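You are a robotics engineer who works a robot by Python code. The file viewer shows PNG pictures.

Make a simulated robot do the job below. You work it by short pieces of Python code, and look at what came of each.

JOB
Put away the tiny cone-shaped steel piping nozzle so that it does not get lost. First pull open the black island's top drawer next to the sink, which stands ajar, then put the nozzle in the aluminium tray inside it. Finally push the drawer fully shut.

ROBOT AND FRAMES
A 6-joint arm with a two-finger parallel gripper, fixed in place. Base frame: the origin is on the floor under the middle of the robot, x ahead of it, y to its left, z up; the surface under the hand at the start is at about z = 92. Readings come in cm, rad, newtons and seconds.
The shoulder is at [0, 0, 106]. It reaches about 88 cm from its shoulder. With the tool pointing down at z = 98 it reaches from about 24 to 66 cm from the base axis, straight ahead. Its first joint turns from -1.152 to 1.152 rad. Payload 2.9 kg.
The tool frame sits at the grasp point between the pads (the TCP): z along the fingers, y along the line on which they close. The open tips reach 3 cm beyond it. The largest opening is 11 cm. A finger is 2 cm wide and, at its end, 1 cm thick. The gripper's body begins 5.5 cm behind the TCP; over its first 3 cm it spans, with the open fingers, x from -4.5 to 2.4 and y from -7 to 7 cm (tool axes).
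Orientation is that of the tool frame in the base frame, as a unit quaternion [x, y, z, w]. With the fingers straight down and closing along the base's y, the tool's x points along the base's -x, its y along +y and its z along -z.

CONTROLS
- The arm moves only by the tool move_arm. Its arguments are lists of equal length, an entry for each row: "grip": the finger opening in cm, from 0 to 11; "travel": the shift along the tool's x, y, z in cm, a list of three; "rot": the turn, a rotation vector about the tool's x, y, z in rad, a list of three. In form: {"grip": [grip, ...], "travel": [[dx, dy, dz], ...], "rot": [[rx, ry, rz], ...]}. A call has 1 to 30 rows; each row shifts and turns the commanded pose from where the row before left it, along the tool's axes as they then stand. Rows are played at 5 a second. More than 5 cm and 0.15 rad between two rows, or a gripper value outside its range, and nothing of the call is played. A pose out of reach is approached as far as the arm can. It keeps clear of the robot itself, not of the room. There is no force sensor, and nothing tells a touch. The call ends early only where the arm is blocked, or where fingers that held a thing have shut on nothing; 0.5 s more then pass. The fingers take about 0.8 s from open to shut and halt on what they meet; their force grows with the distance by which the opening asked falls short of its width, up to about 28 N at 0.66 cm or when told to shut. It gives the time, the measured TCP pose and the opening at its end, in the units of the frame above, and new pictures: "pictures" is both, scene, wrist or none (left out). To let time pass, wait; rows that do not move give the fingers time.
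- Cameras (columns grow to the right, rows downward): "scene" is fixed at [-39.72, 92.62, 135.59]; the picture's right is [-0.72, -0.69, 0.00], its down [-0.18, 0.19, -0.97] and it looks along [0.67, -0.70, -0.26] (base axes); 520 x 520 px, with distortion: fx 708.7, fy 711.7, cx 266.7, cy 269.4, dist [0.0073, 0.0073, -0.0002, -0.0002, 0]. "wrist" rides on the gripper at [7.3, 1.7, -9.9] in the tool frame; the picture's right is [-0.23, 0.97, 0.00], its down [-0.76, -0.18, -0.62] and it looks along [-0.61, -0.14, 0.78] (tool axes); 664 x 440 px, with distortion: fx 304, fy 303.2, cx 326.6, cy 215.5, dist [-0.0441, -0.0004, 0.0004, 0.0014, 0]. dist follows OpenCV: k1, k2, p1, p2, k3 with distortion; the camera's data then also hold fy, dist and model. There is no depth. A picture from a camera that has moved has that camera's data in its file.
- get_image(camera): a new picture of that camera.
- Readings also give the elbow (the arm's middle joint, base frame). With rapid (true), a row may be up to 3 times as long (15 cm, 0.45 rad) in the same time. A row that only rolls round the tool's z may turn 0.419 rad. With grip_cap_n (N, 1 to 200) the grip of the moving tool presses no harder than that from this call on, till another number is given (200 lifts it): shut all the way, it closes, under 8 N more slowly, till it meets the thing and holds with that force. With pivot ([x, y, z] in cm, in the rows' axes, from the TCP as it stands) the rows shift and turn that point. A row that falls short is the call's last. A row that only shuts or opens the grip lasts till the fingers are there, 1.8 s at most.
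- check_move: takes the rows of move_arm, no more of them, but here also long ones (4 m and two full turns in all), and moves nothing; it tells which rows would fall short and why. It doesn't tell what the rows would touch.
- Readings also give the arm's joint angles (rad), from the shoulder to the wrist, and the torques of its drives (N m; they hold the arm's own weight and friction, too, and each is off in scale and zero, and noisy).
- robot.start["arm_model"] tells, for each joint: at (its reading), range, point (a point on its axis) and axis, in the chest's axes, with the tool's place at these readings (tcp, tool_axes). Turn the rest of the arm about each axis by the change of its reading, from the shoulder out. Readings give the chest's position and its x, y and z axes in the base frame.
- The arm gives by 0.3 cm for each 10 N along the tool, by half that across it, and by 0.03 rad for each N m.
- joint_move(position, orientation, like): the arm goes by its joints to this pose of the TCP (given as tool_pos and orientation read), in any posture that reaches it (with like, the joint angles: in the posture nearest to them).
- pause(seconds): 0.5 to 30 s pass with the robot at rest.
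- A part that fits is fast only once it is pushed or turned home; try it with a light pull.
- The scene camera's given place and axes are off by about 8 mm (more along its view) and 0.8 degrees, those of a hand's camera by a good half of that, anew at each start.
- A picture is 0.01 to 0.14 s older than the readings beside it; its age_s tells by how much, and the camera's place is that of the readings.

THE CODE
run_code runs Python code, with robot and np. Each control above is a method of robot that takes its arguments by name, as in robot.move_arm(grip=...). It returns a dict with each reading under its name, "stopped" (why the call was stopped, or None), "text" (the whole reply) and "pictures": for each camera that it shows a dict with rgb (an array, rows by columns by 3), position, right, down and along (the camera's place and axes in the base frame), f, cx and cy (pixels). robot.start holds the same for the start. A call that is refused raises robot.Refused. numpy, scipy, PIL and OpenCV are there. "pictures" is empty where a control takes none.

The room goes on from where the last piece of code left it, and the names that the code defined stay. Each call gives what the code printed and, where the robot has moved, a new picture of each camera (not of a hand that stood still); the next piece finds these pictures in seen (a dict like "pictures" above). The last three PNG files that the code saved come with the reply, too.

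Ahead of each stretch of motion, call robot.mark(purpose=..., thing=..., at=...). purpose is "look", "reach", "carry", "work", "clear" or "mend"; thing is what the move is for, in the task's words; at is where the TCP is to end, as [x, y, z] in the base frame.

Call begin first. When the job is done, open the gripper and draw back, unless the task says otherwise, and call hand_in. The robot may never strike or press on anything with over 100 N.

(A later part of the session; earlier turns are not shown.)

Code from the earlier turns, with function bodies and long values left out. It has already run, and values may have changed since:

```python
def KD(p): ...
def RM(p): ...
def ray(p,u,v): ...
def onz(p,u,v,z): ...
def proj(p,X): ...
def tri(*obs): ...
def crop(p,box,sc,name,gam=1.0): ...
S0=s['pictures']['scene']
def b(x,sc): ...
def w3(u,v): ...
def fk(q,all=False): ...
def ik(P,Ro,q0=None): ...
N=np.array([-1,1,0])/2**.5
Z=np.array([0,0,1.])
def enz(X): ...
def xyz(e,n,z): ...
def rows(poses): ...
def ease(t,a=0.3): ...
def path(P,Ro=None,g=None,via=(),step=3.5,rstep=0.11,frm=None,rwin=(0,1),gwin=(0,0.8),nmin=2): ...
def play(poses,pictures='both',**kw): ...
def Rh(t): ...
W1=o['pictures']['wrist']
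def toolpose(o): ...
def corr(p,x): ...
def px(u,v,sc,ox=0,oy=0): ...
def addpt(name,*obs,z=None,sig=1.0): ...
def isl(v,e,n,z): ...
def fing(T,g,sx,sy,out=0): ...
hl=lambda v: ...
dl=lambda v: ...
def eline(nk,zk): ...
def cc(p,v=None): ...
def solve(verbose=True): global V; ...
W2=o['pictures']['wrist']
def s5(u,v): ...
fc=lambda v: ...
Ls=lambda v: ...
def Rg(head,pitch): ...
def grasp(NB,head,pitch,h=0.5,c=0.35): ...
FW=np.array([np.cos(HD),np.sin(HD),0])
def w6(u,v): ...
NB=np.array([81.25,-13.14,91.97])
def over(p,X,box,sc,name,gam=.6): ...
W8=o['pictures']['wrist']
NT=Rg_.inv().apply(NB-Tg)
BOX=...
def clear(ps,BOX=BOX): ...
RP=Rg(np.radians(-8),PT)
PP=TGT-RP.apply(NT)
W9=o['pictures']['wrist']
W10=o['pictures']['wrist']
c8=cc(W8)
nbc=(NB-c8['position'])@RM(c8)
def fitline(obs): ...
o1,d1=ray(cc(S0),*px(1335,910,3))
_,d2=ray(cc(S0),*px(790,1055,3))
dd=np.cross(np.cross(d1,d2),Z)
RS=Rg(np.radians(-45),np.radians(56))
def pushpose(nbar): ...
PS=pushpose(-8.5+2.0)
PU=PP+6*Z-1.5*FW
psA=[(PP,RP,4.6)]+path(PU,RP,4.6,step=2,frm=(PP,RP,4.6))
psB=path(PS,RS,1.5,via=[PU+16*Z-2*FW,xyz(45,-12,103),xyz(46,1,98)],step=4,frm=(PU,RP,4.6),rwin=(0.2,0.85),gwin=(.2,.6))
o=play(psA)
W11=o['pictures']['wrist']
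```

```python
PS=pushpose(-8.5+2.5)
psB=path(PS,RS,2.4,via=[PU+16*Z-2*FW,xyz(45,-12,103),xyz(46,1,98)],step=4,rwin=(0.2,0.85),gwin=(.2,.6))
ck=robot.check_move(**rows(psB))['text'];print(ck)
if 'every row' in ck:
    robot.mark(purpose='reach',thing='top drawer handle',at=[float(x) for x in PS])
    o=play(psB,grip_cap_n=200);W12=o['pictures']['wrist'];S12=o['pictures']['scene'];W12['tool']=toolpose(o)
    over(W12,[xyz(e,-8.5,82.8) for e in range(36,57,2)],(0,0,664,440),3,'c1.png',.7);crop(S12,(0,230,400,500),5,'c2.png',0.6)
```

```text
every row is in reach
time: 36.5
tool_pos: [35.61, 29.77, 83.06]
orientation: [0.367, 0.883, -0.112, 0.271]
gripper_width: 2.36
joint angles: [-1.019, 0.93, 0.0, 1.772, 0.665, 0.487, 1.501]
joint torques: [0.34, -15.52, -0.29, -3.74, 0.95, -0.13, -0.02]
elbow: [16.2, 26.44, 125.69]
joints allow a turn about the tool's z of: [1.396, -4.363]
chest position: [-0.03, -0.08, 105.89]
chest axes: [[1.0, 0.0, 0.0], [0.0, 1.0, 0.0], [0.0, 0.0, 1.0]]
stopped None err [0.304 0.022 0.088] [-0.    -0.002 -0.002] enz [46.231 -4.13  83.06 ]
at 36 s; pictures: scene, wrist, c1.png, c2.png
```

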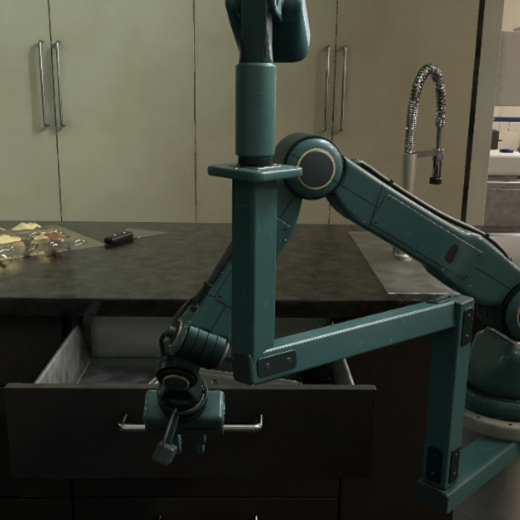

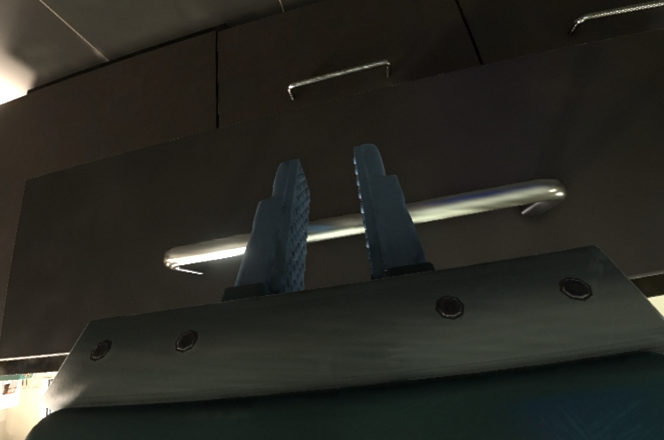

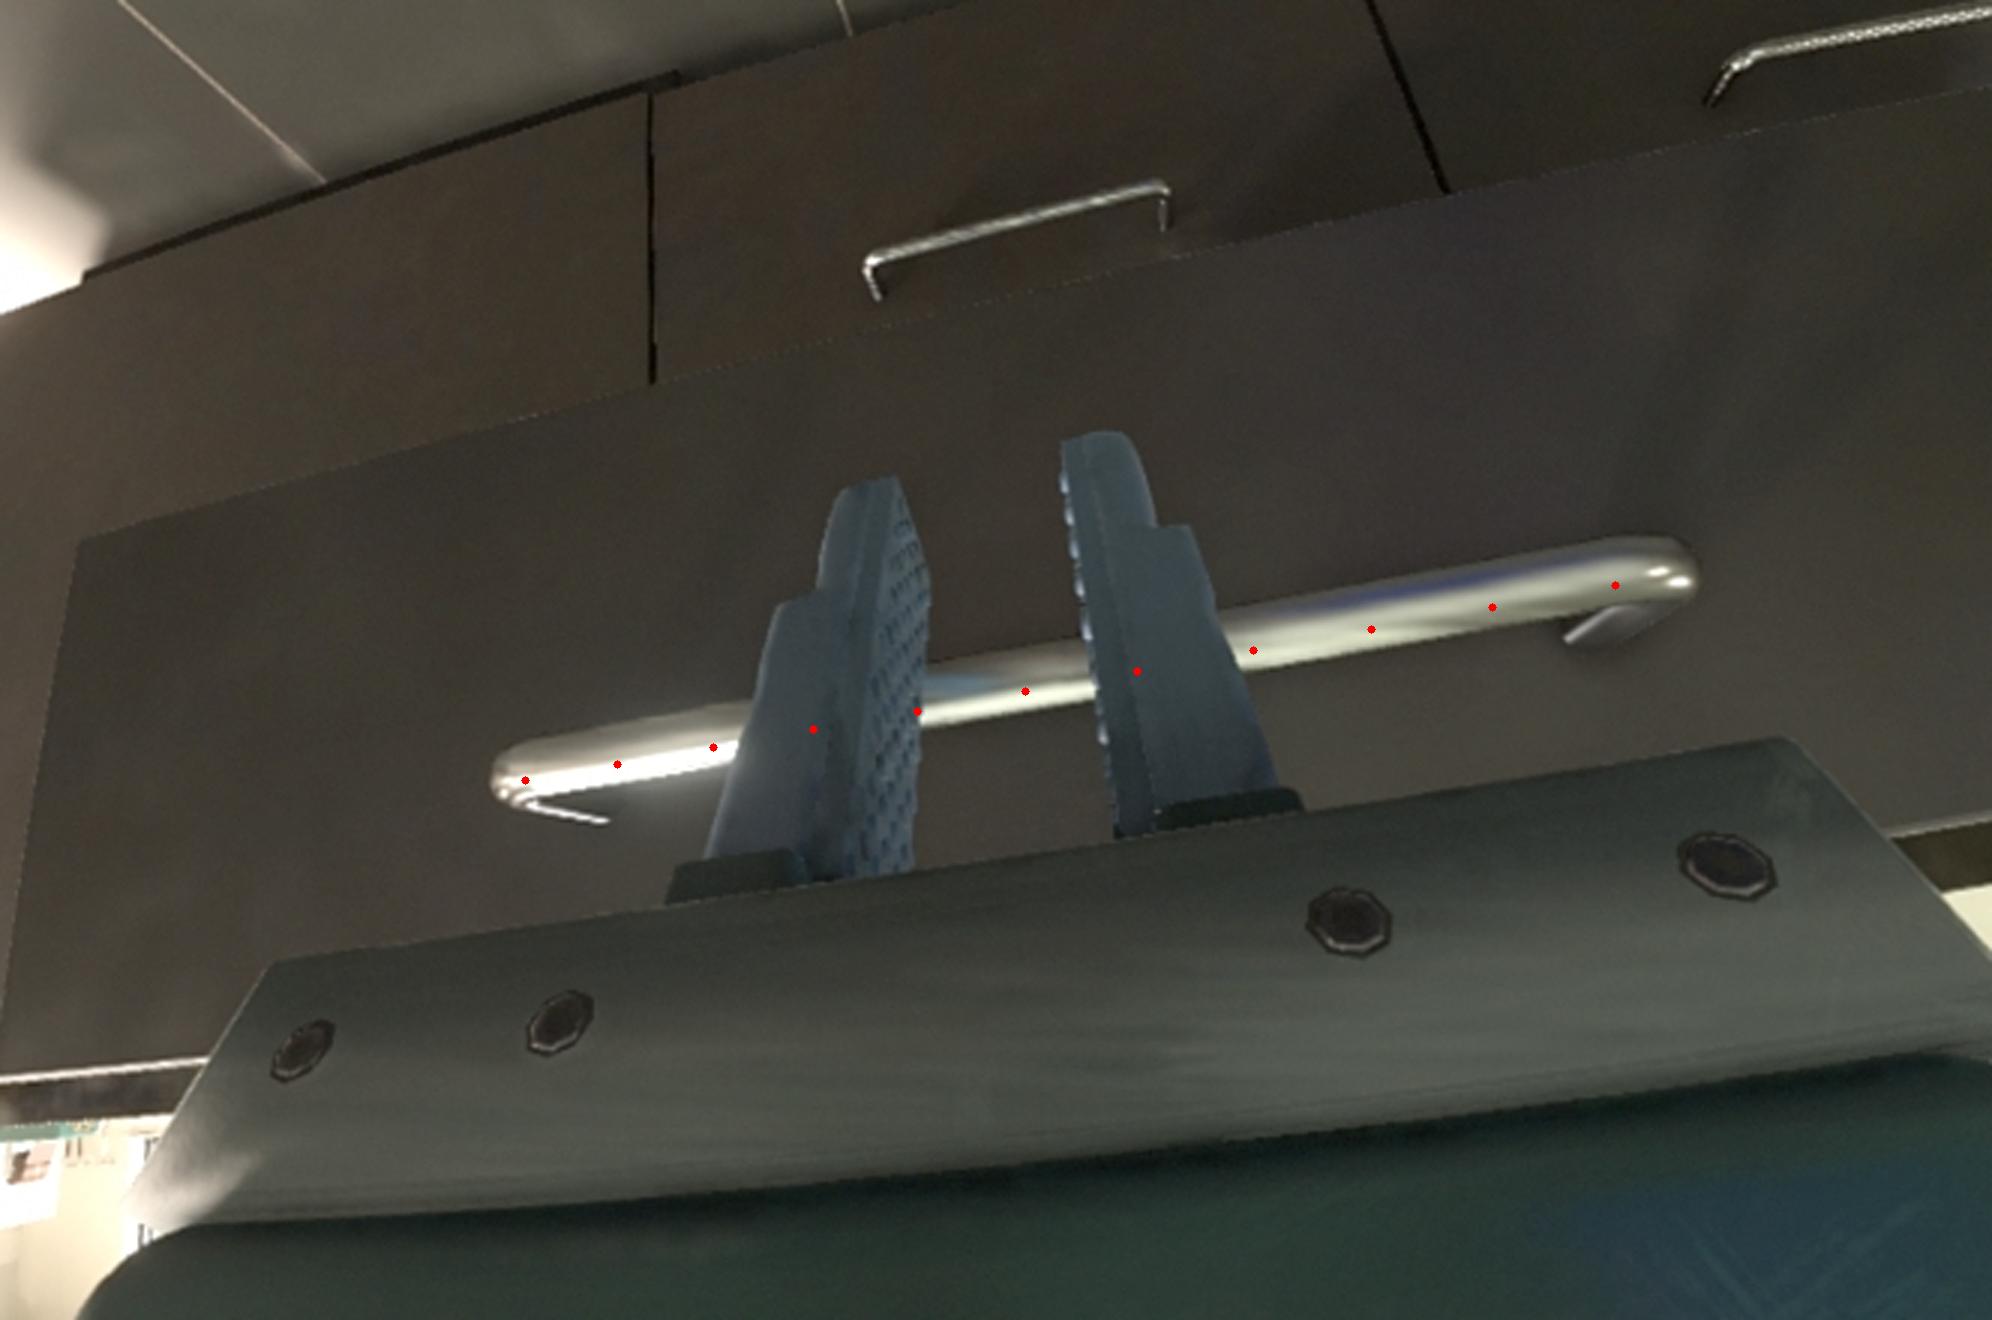

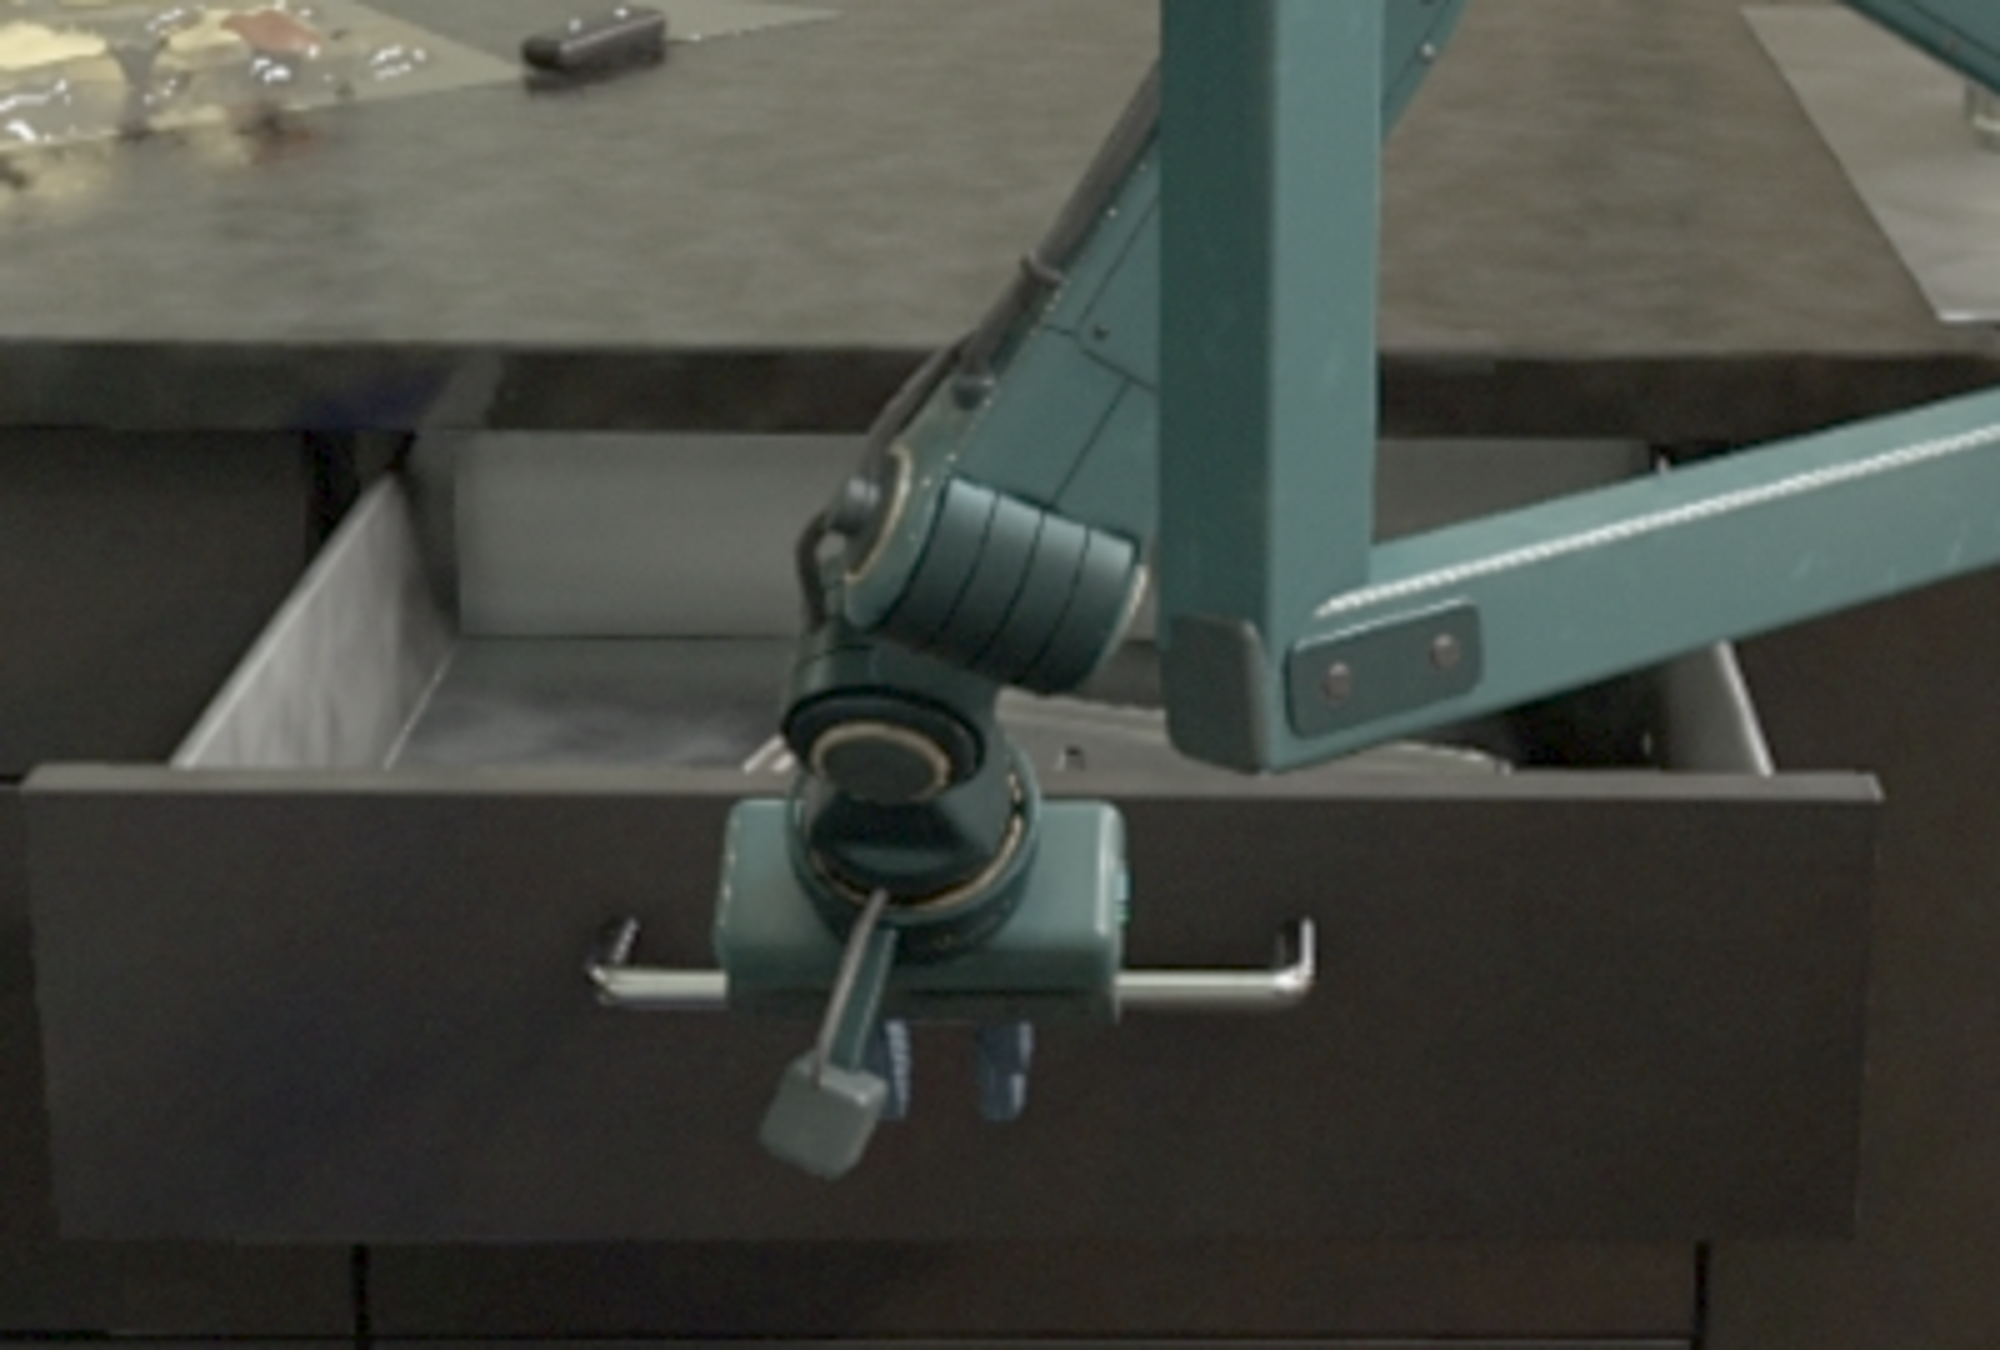

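```python
PE=pushpose(-45.45)
ps=path(PE,RS,2.4,step=2.0,nmin=30)
ck=robot.check_move(**rows(ps))['text'];print(len(ps),ck)
if 'every row' in ck:
    robot.mark(purpose='work',thing='top drawer',at=[float(x) for x in PE])
    o=play(ps);W13=o['pictures']['wrist'];S13=o['pictures']['scene'];W13['tool']=toolpose(o)
    over(W13,[xyz(e,-45.45,82.8) for e in range(36,57,2)],(0,0,664,440),3,'c1.png',.6);crop(S13,(0,230,400,500),5,'c2.png',0.5)
```

```text
30 every row is in reach
time: 42.6
tool_pos: [63.32, 1.85, 83.0]
orientation: [0.367, 0.883, -0.113, 0.269]
gripper_width: 2.34
joint angles: [-0.229, 1.084, 0.0, 1.335, 0.525, 0.335, 0.74]
joint torques: [1.81, -21.11, -0.2, -7.49, 1.37, -1.28, -0.06]
elbow: [32.99, 7.61, 120.54]
joints allow a turn about the tool's z of: [2.269, -3.665]
chest position: [-0.03, -0.08, 105.89]
chest axes: [[1.0, 0.0, 0.0], [0.0, 1.0, 0.0], [0.0, 0.0, 1.0]]
stopped None err [ 0.119 -0.003  0.028] [-0.001  0.002 -0.003] enz [ 46.082 -43.466  83.   ]
at 43 s; pictures: scene, wrist, c1.png, c2.png
```

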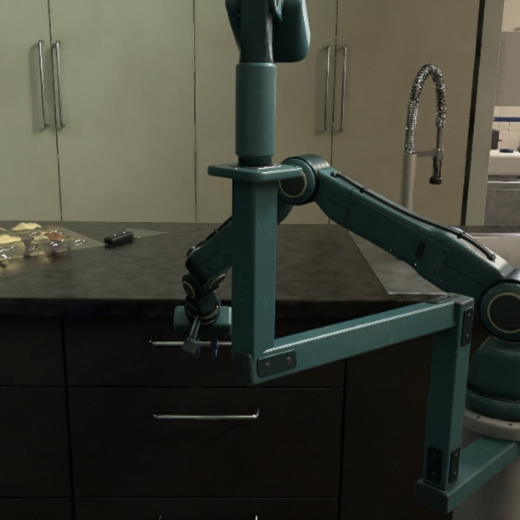

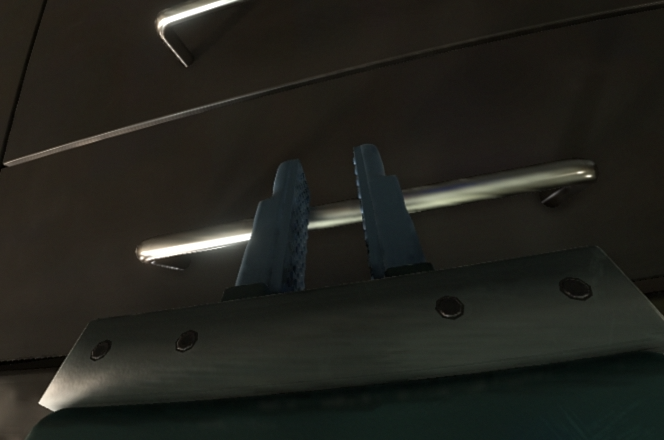

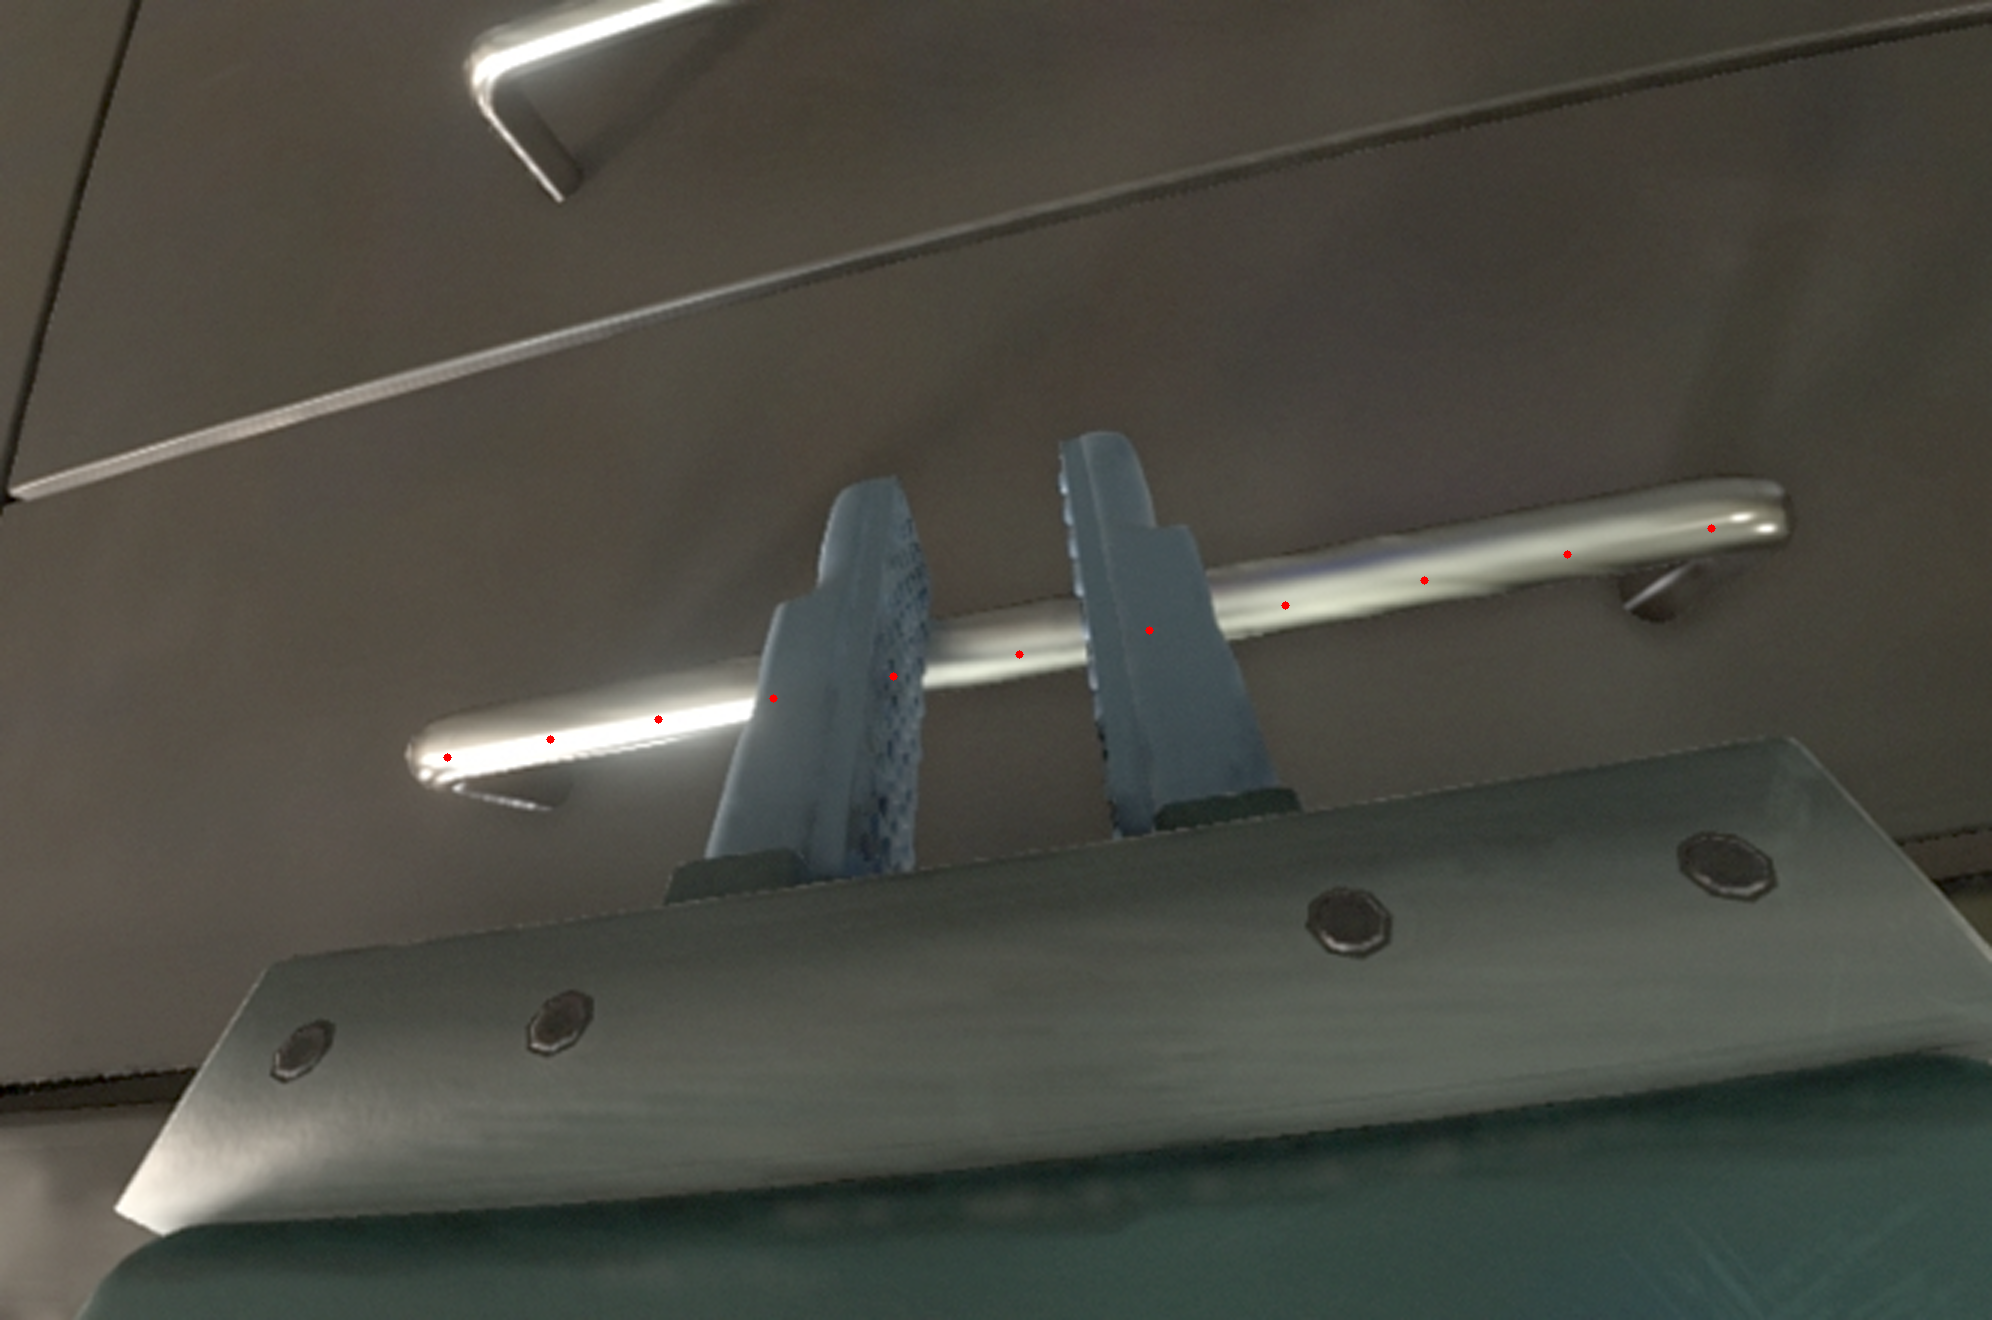

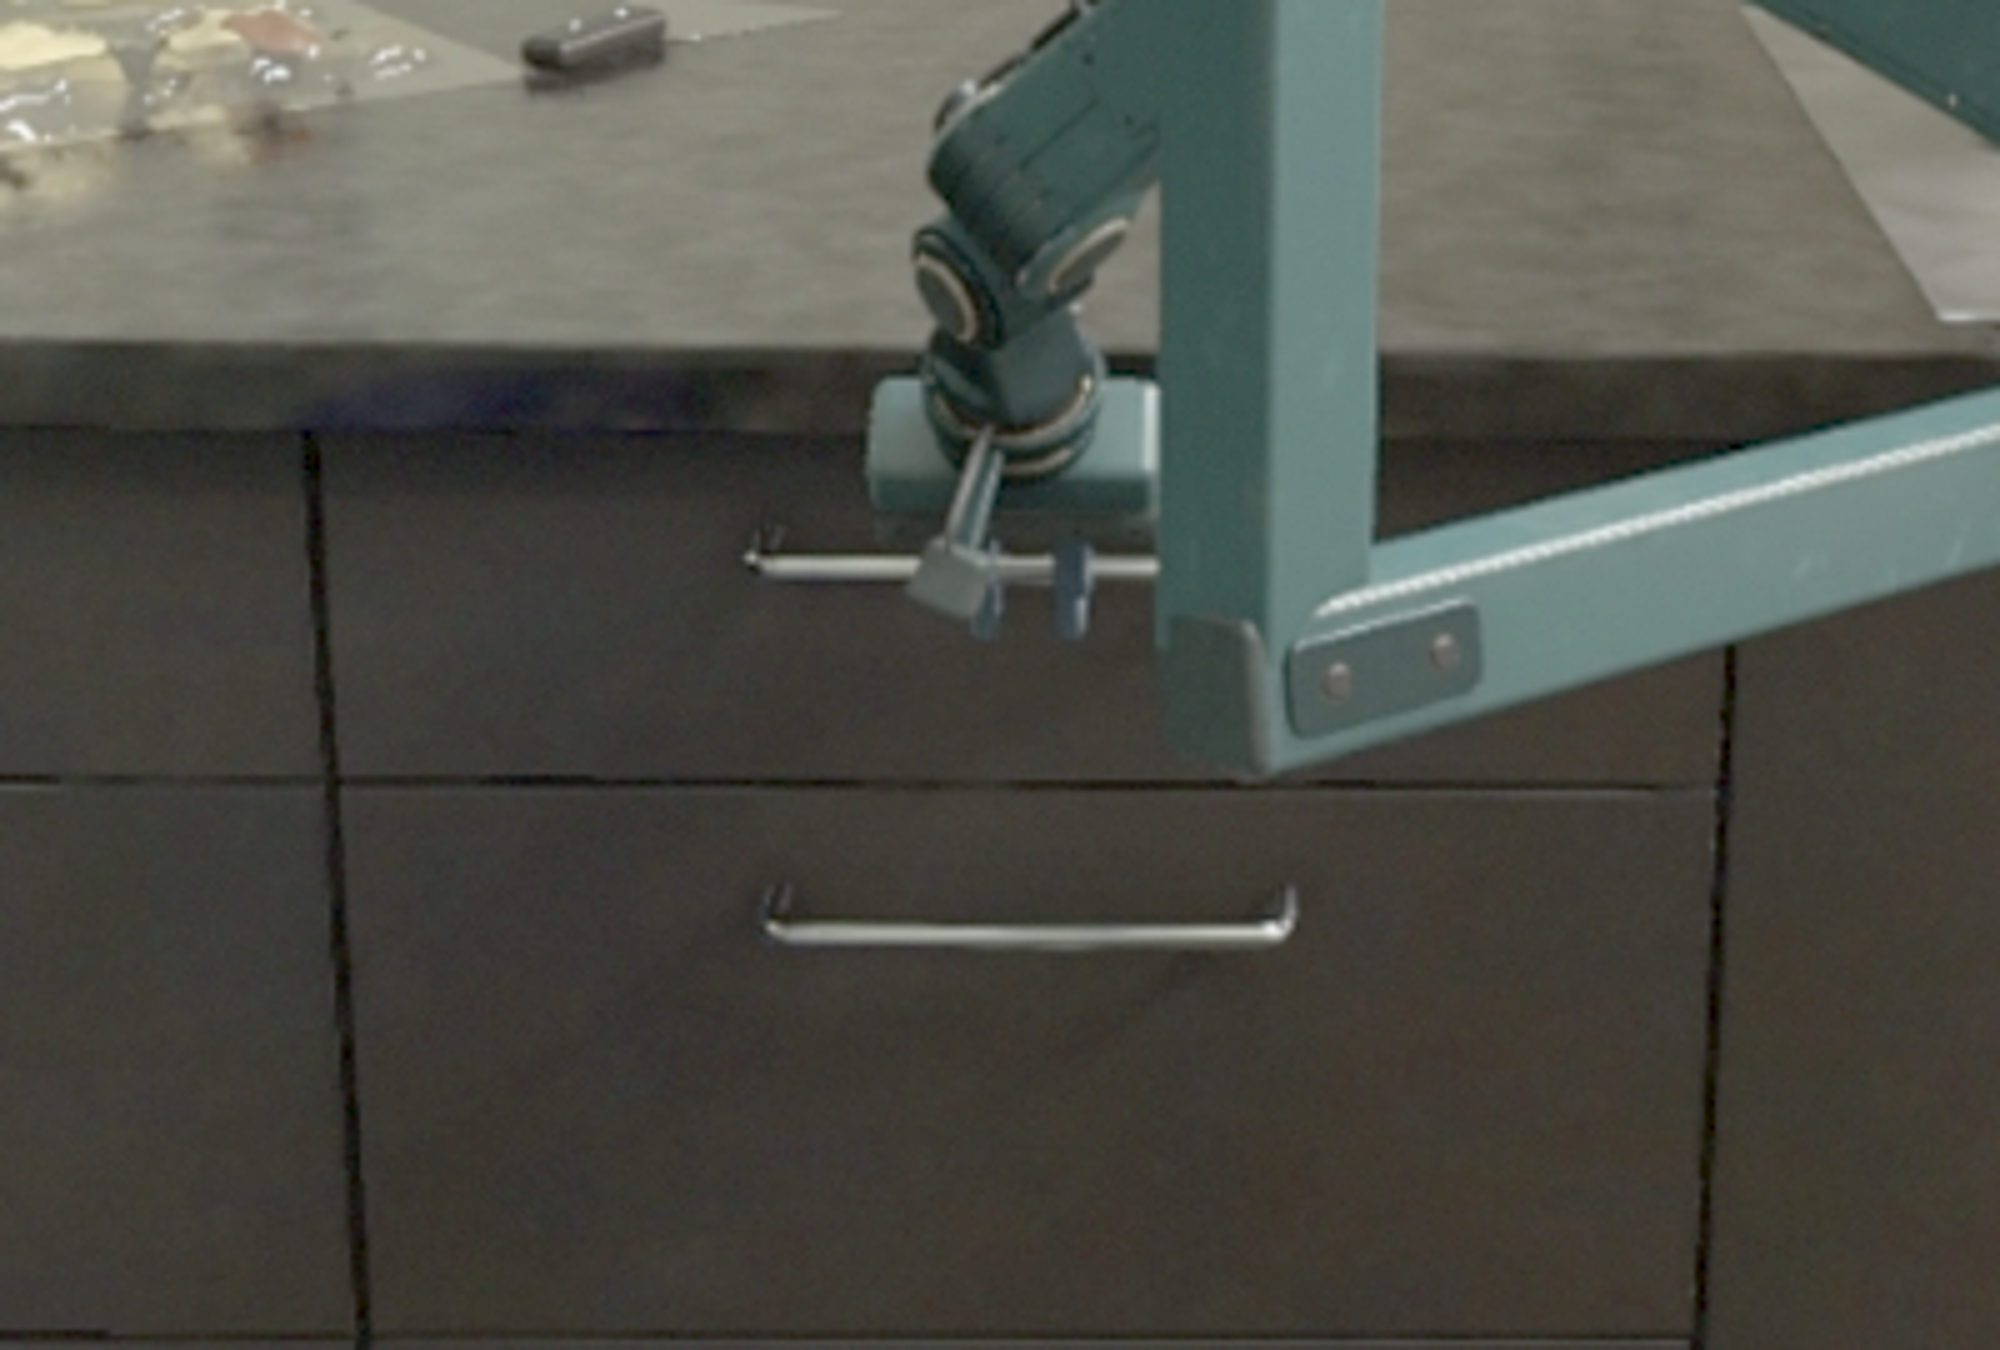

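```python
def onn(p,uv,n):
    oo,d=ray(cc(p),*uv);oo,d=enz(oo),enz(d);return oo+d*(n-oo[1])/d[1]
print([onn(W13,px(*uv,3),-49.45) for uv in [(552,787),(568,184),(1650,594)]])
PF=PE-0.25*N
robot.mark(purpose='work',thing='top drawer',at=[float(x) for x in PF])
o=play(path(PF,RS,2.4));W14=o['pictures']['wrist'];S14=o['pictures']['scene'];W14['tool']=toolpose(o)
crop(np.vstack([W13['rgb'][110:200,0:160],W14['rgb'][110:200,0:160]]),(0,0,160,180),8,'c1.png',.55)
```

```text
[array([ 35.232, -49.45 ,  82.635]), array([ 35.236, -49.45 ,  65.961]), array([ 57.148, -49.45 ,  82.583])]
time: 43.1
tool_pos: [63.36, 1.86, 82.98]
orientation: [0.365, 0.885, -0.111, 0.268]
gripper_width: 2.34
joint angles: [-0.227, 1.084, 0.0, 1.332, 0.524, 0.339, 0.737]
joint torques: [3.68, -21.72, -0.08, -8.27, 1.86, -1.86, 0.06]
elbow: [32.8, 7.37, 120.52]
joints allow a turn about the tool's z of: [2.269, -3.665]
chest position: [-0.04, -0.07, 105.89]
chest axes: [[1.0, 0.0, 0.0001], [0.0, 1.0, -0.0001], [-0.0001, 0.0001, 1.0]]
stopped None err [-0.018  0.184  0.008] [0.003 0.004 0.003] enz [ 46.118 -43.487  82.98 ]
at 43 s; pictures: scene, wrist, c1.png
```

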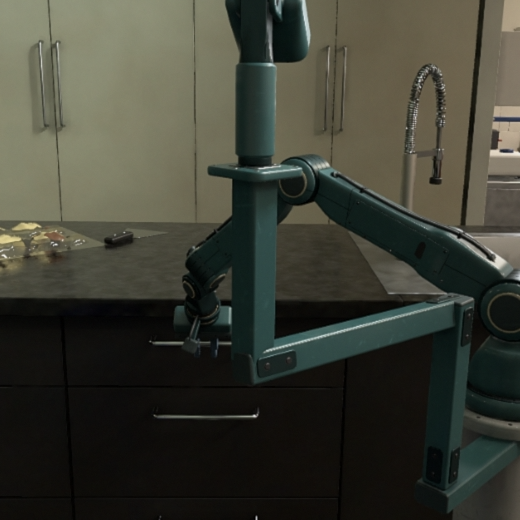

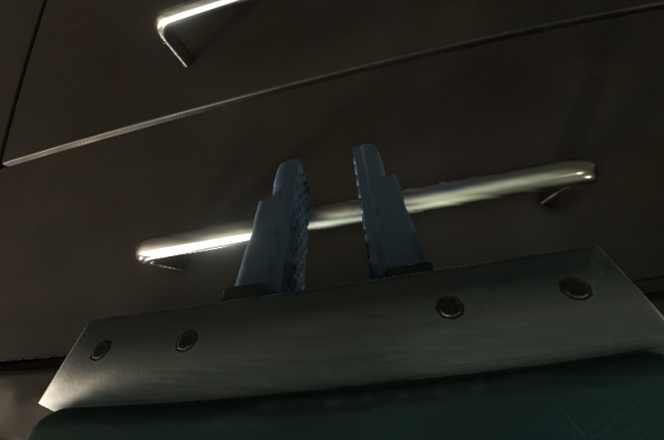

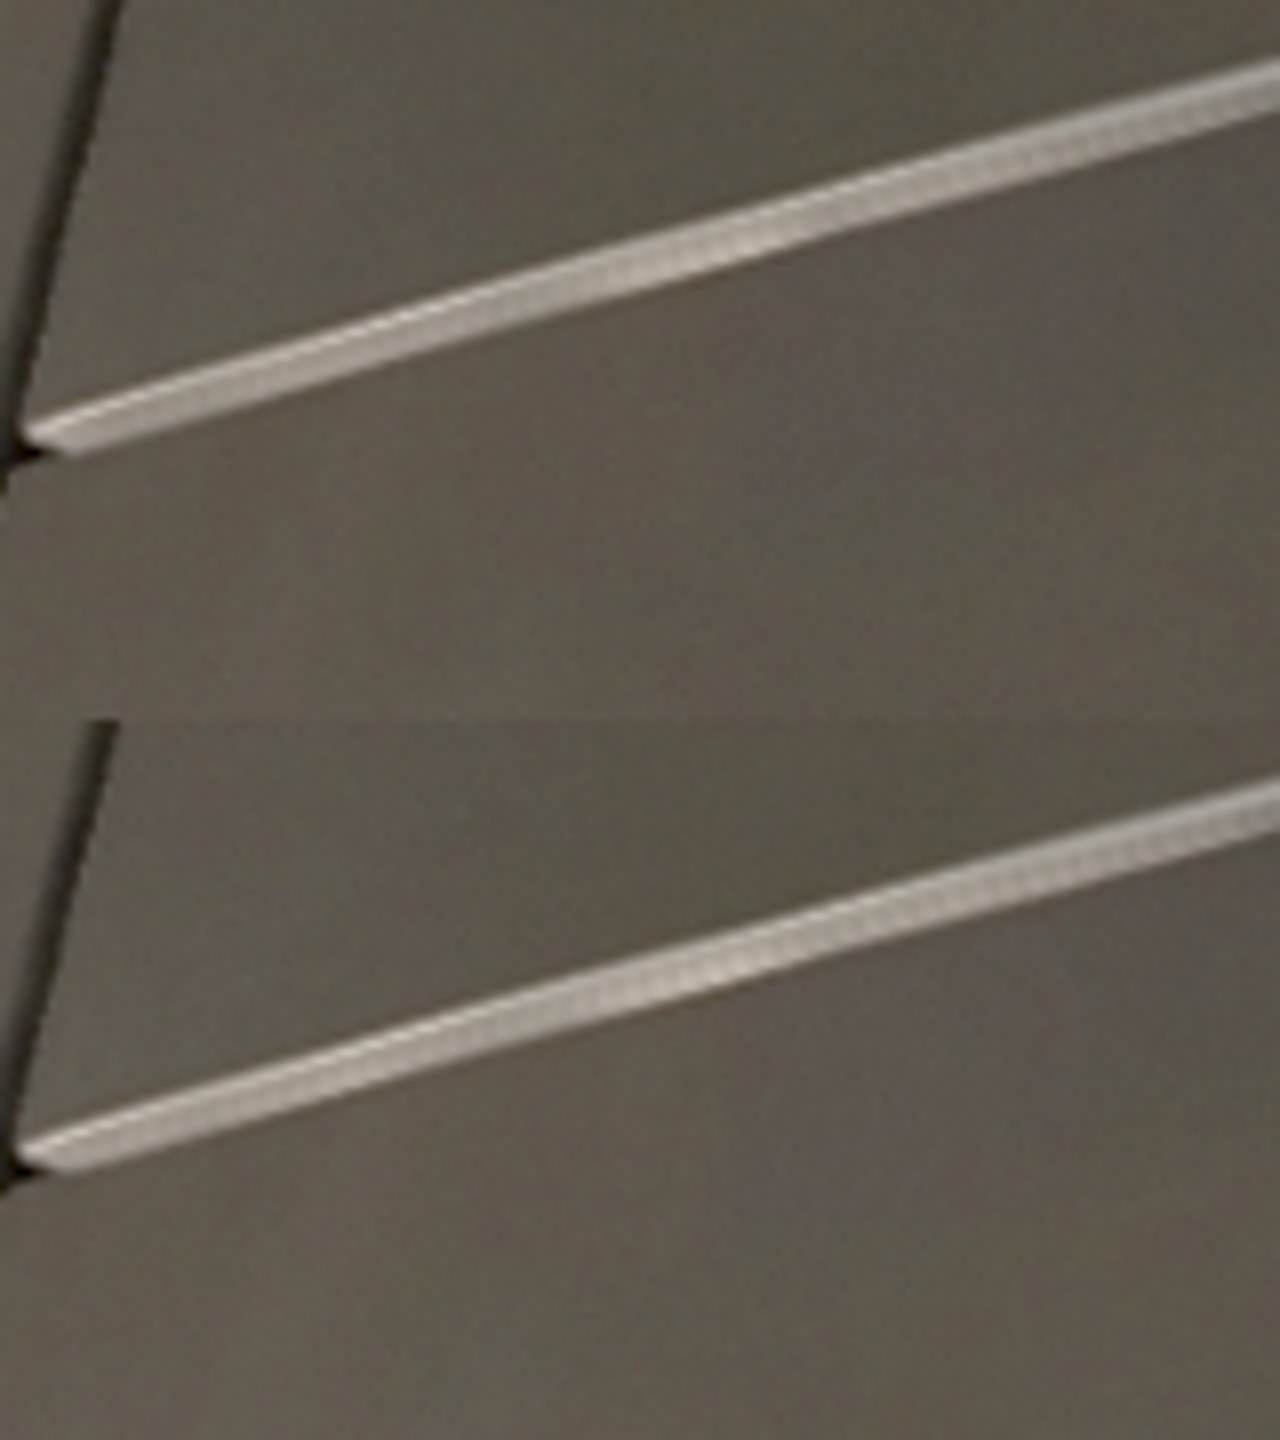

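```python
PX=PF+16*N+14*Z
ps=path(PX,RS,11.0,via=[PF+9*N+1*Z],step=3.5,gwin=(0.15,0.85))
ck=robot.check_move(**rows(ps))['text'];print(len(ps),ck)
if 'every row' in ck:
    robot.mark(purpose='clear',thing='top drawer',at=[float(x) for x in PX])
    o=play(ps);W15=o['pictures']['wrist'];S15=o['pictures']['scene']
    crop(W15,(0,0,664,440),3,'c1.png',.6);crop(S15,(0,200,400,500),5,'c2.png',0.5)
```

```text
10 every row is in reach
time: 45.5
tool_pos: [52.27, 12.92, 97.0]
orientation: [0.369, 0.883, -0.11, 0.269]
gripper_width: 10.99
joint angles: [-0.517, 0.682, 0.0, 1.663, 0.661, 0.511, 0.894]
joint torques: [0.35, -15.02, -0.06, -5.28, 0.9, -0.32, -0.1]
elbow: [22.15, 12.57, 132.76]
joints allow a turn about the tool's z of: [2.094, -3.84]
chest position: [-0.03, -0.08, 105.89]
chest axes: [[1.0, 0.0, 0.0], [0.0, 1.0, 0.0], [0.0, 0.0, 1.0]]
stopped None err [ 0.206 -0.07   0.028] [ 0.006 -0.    -0.005] enz [ 46.096 -27.825  97.   ]
at 45 s; pictures: scene, wrist, c1.png, c2.png
```

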